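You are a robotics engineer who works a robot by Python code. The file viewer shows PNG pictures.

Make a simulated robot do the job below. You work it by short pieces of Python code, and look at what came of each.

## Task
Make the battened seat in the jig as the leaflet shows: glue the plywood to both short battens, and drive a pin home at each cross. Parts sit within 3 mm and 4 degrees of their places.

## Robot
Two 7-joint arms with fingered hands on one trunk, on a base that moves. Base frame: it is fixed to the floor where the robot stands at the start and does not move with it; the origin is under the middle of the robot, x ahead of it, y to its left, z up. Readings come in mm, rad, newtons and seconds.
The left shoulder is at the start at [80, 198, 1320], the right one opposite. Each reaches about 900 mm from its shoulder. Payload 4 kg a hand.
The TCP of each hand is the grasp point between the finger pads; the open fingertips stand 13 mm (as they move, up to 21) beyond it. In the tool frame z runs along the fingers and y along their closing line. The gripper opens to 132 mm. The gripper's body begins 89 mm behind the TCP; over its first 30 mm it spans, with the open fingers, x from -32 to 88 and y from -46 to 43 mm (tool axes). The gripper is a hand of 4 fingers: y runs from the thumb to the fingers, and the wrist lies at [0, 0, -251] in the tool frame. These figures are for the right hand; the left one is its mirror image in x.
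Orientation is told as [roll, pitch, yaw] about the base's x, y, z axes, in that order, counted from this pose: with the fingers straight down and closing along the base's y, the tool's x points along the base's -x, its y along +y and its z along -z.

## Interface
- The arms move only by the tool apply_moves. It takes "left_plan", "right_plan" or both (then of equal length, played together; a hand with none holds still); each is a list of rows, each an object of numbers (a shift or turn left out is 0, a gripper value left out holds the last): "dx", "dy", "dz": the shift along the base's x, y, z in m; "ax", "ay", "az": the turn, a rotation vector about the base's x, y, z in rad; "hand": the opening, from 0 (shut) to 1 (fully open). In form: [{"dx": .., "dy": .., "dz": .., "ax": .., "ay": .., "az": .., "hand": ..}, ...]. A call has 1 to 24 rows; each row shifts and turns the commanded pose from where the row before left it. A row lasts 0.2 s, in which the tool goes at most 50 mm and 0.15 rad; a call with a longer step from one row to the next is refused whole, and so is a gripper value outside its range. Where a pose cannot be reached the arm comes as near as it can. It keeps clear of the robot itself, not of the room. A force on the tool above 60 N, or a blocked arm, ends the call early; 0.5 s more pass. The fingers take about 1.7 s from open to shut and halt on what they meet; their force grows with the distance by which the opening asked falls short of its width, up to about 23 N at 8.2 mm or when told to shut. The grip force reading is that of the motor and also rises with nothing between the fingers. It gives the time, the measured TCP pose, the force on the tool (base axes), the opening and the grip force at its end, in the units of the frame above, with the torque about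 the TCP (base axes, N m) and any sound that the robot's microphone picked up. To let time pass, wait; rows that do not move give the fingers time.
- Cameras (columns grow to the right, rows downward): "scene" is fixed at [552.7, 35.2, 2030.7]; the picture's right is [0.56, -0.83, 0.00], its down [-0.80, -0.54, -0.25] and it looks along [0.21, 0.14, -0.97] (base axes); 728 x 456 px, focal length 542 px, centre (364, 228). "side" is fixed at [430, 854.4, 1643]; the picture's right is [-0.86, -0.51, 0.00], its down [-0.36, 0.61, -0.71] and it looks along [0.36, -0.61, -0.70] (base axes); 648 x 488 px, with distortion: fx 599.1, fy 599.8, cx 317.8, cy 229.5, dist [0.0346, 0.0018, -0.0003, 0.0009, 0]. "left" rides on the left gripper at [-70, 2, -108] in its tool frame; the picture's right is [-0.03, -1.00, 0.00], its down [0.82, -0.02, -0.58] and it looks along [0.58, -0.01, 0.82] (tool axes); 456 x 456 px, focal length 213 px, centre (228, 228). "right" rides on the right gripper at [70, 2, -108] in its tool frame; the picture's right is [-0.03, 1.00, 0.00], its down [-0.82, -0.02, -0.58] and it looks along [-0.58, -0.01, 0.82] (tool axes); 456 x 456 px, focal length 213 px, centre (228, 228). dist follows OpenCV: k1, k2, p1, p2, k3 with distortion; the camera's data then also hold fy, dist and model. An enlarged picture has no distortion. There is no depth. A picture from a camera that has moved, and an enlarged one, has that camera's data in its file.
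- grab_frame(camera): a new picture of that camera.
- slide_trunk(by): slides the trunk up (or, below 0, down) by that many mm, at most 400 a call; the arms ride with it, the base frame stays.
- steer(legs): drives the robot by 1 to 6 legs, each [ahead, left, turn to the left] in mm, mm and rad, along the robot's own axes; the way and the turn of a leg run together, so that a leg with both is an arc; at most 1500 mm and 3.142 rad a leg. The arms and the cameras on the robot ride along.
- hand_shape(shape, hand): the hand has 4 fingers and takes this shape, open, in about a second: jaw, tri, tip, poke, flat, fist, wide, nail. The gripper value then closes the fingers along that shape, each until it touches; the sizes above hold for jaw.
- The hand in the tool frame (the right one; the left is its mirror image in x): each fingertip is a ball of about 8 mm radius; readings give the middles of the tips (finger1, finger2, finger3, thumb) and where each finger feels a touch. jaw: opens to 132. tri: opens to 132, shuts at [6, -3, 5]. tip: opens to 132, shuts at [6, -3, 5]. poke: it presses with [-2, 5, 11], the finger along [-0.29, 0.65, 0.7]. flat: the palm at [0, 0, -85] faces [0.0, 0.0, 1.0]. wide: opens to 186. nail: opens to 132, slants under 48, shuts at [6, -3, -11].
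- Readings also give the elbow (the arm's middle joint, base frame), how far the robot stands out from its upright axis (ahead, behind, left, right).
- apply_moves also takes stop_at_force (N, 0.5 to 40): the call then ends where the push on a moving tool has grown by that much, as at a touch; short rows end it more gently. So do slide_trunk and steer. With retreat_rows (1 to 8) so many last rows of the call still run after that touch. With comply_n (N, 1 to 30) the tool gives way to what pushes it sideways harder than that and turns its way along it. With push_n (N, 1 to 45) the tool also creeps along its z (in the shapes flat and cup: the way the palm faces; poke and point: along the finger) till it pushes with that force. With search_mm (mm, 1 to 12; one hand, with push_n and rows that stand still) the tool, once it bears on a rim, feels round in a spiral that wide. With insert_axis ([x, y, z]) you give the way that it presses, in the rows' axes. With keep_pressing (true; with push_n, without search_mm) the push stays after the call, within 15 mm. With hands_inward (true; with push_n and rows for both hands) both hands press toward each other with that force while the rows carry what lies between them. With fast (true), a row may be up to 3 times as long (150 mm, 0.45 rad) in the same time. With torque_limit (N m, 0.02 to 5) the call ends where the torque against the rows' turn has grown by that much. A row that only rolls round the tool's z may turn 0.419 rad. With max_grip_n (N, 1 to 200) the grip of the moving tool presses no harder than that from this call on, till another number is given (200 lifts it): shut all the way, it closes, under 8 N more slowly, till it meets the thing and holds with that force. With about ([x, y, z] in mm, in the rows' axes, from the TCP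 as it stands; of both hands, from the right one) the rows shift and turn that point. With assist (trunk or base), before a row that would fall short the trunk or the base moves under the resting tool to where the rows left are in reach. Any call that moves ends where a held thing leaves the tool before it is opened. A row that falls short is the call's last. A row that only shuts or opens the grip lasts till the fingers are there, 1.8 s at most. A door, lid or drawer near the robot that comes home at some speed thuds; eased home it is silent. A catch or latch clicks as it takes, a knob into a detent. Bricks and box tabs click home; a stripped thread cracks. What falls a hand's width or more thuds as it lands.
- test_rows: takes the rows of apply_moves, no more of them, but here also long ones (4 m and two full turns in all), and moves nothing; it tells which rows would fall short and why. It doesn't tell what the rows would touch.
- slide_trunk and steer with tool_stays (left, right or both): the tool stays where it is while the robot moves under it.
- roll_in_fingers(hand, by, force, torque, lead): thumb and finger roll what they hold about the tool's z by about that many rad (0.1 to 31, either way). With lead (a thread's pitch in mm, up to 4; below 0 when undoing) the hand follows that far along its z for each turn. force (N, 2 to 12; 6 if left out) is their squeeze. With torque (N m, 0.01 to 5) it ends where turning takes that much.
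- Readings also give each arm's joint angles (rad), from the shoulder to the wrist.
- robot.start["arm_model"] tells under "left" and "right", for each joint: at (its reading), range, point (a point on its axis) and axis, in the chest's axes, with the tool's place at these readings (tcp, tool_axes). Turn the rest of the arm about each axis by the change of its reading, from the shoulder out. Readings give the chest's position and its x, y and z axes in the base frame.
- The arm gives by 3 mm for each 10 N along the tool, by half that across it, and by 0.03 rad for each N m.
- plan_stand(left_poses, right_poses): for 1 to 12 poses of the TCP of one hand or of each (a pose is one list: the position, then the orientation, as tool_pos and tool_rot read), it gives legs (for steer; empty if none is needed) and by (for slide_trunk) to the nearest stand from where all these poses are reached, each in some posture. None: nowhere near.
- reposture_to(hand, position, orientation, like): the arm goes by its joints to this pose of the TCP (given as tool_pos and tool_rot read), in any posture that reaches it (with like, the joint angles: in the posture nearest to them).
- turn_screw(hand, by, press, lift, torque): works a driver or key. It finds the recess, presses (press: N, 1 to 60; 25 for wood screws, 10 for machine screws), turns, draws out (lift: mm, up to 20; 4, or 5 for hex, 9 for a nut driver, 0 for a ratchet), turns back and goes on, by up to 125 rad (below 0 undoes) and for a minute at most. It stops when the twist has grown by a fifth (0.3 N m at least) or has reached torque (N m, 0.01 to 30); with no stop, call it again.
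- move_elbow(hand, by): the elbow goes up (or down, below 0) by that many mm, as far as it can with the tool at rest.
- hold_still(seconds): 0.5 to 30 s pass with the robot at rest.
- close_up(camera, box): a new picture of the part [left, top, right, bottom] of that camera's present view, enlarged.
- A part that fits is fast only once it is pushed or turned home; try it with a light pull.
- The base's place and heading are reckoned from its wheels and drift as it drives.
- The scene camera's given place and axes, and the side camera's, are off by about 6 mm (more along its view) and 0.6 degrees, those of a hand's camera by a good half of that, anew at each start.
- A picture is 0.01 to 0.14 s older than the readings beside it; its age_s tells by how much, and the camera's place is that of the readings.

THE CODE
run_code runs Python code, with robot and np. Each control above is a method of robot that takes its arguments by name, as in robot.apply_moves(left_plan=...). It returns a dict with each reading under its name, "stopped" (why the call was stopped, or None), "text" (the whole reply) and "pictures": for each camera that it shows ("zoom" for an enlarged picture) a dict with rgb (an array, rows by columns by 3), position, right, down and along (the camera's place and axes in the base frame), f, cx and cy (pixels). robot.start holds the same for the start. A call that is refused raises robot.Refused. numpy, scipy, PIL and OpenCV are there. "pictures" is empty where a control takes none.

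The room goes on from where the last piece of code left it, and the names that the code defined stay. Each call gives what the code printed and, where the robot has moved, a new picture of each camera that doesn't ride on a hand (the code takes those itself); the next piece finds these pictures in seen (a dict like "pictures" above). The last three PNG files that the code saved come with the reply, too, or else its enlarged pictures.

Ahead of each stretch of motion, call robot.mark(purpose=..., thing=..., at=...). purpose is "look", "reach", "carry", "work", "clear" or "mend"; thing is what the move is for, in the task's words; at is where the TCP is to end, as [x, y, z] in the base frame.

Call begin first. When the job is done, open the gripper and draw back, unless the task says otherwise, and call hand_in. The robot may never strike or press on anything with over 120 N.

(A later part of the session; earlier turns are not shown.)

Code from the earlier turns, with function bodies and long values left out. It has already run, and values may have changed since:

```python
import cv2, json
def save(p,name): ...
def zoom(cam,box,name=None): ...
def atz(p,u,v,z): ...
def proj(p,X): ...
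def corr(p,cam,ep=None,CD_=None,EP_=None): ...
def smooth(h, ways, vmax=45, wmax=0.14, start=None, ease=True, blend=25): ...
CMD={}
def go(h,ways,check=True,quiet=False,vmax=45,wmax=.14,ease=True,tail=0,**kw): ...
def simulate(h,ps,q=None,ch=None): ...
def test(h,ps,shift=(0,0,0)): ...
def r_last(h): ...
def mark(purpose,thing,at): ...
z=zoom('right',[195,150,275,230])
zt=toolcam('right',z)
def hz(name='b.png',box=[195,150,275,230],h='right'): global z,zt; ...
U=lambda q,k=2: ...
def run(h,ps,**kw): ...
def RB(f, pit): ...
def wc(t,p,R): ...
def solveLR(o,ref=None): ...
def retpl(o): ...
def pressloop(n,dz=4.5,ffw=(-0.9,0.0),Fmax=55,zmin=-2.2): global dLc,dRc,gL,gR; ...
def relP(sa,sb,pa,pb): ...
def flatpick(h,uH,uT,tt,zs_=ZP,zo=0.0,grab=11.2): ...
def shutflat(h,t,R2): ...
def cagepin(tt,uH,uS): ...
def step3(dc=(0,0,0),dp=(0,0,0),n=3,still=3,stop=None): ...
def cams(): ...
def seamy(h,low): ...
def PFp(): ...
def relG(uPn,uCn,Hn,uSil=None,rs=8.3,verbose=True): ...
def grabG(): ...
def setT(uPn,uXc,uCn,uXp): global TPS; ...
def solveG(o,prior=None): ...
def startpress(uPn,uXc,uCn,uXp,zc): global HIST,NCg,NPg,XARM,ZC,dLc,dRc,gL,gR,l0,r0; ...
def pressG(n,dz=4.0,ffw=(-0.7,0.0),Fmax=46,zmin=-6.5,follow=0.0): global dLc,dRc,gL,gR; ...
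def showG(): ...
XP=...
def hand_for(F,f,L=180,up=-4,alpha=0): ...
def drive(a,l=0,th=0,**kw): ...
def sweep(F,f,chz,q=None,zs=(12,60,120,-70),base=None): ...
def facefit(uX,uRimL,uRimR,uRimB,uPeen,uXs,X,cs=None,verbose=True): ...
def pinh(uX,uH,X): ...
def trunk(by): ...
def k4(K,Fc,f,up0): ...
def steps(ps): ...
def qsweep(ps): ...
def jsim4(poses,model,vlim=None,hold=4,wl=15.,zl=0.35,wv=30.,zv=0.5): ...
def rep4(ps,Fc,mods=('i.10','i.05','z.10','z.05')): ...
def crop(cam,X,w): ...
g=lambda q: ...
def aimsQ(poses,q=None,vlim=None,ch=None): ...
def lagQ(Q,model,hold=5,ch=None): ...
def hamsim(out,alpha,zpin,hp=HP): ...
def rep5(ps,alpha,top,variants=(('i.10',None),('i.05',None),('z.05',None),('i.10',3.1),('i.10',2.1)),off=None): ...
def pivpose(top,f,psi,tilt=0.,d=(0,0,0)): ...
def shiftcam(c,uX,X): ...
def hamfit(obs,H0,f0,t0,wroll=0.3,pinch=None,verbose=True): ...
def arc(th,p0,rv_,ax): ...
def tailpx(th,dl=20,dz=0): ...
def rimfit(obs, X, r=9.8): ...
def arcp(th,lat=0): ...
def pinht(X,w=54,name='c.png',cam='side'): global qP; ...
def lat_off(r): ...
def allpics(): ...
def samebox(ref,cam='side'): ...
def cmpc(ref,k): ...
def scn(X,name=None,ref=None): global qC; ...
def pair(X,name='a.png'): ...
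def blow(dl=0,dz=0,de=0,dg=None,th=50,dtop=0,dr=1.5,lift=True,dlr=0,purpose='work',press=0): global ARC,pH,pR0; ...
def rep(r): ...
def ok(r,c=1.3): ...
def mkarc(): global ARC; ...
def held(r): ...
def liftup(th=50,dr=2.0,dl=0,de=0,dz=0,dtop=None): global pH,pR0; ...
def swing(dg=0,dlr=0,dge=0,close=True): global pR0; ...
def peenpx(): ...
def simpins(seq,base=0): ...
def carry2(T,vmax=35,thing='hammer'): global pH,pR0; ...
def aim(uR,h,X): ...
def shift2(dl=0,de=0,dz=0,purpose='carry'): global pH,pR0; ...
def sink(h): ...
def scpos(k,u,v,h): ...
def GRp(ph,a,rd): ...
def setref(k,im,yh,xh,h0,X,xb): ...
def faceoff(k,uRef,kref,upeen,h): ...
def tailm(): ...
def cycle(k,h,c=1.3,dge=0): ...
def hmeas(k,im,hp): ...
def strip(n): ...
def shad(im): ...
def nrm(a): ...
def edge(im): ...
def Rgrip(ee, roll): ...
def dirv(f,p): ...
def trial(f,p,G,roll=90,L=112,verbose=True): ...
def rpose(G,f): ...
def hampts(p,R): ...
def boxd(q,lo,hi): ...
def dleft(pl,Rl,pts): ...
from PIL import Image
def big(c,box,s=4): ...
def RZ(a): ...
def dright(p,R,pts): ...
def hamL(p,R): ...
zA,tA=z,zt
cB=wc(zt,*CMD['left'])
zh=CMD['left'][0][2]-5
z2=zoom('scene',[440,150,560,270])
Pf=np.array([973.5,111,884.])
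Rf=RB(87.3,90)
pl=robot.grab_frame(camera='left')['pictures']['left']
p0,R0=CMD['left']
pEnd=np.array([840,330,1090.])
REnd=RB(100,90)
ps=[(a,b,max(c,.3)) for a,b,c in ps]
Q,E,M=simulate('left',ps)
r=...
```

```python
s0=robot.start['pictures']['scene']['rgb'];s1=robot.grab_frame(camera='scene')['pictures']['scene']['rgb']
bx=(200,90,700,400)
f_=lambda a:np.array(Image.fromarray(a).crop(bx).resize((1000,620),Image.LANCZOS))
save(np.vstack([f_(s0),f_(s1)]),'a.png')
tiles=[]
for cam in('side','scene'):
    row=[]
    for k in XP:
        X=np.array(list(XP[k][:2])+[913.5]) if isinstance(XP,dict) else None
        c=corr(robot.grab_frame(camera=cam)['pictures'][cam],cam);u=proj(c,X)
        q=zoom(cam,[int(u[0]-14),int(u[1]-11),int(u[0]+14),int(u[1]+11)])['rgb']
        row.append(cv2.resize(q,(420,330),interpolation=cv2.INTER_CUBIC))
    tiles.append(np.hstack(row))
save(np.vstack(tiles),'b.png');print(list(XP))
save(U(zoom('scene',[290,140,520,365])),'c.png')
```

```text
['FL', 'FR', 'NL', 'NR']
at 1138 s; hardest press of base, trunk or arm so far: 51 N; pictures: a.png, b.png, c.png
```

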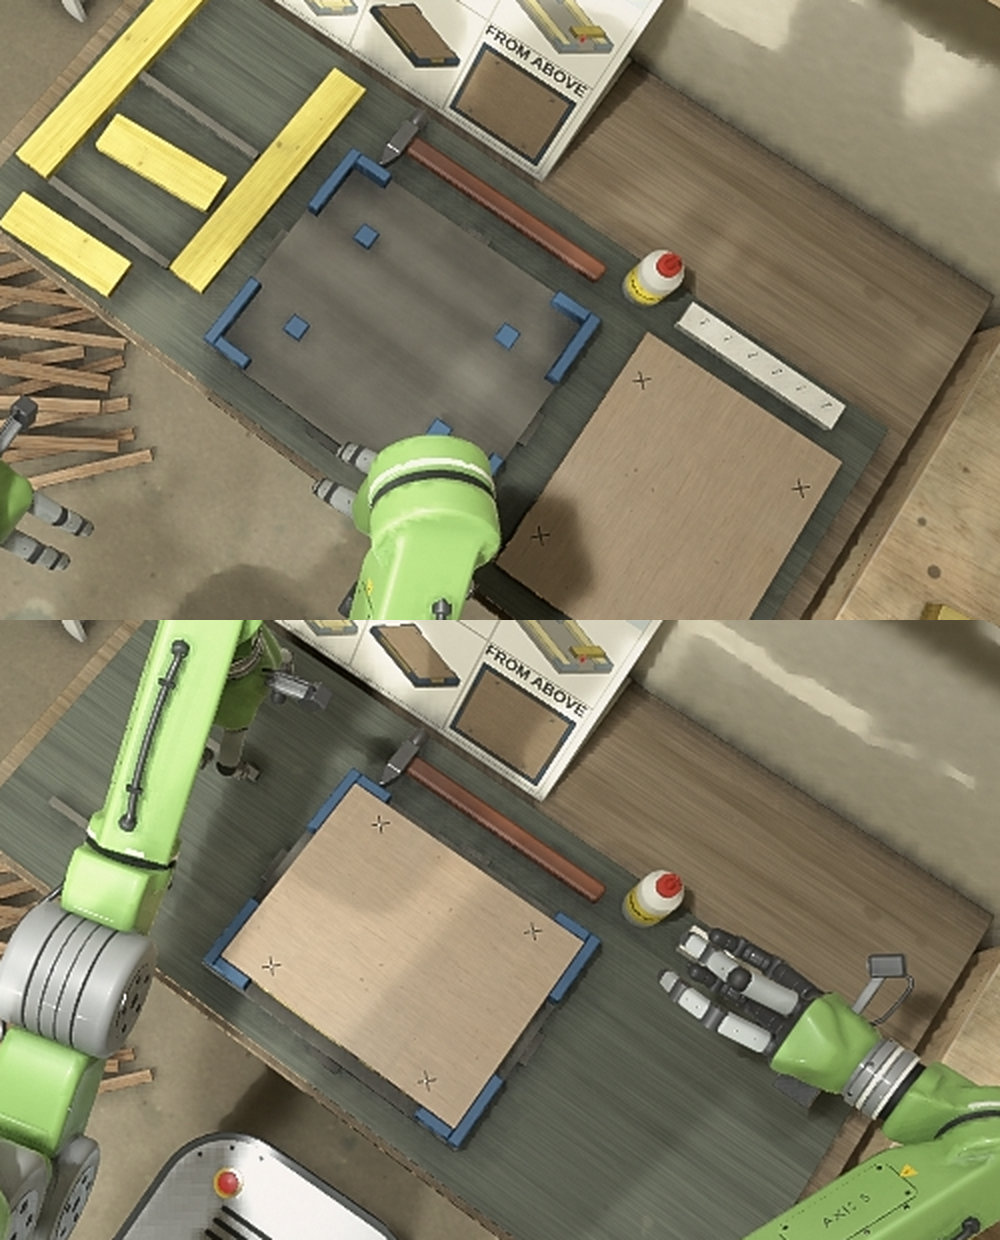

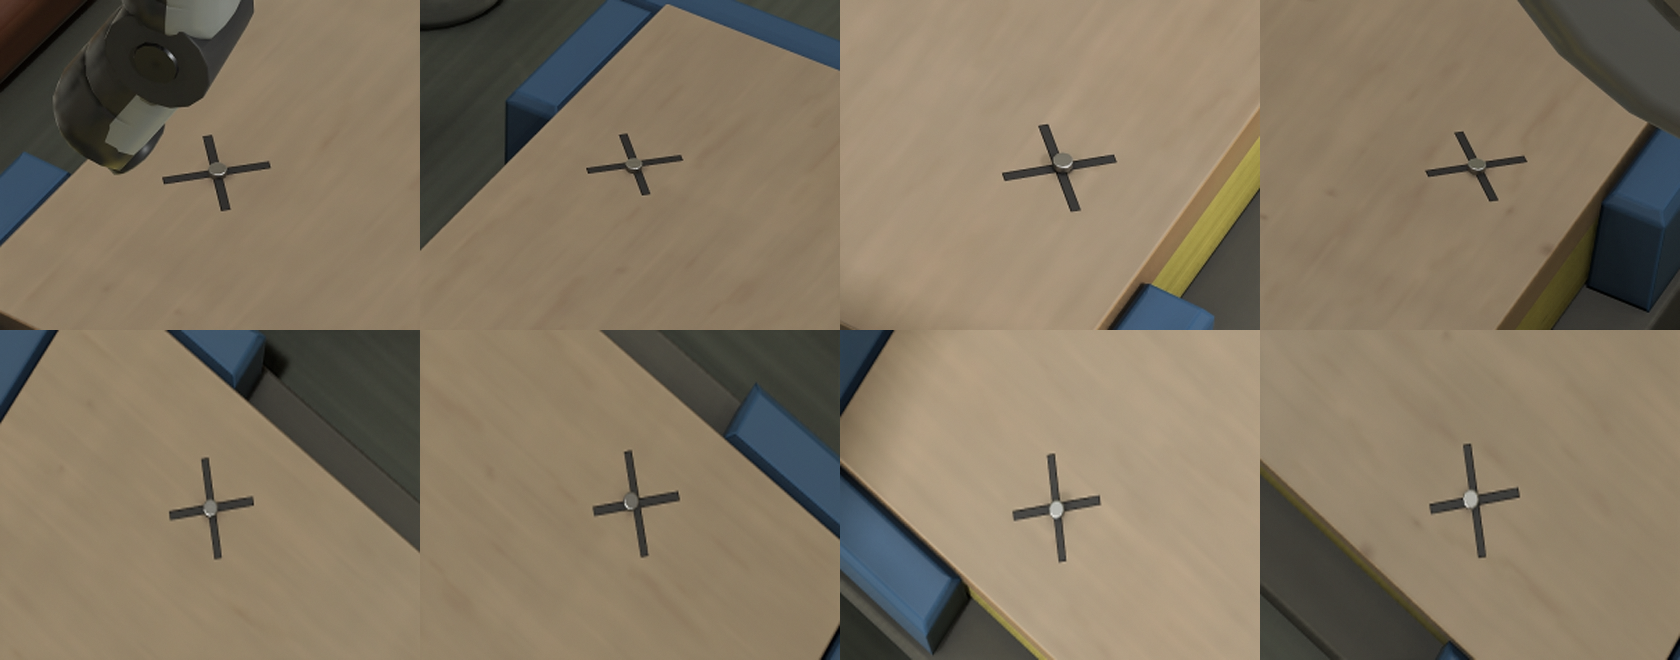

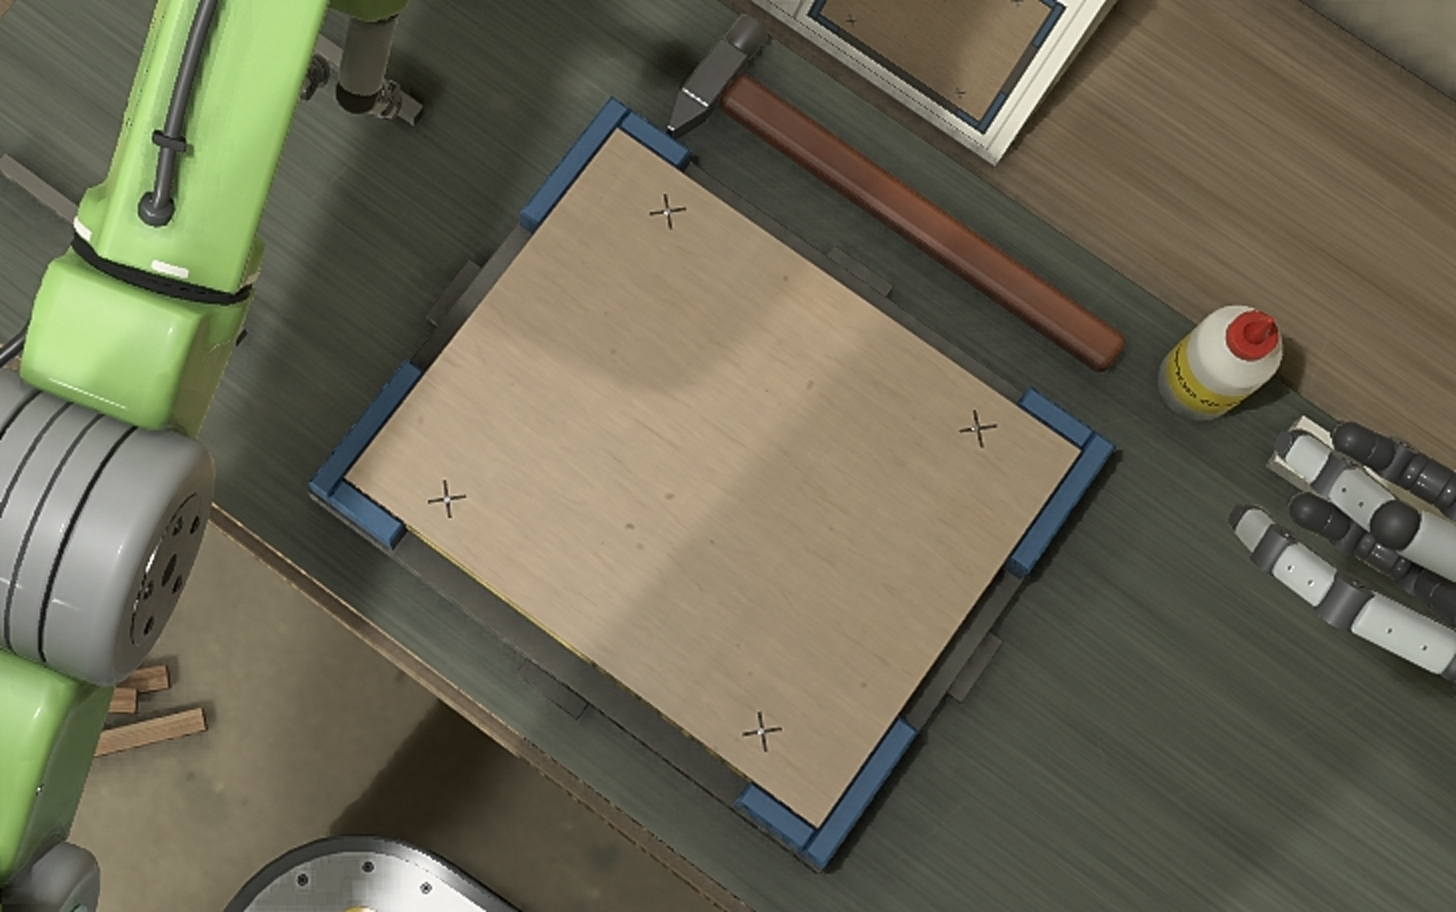

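Request:
hand_in()

```text
Handed in.
```

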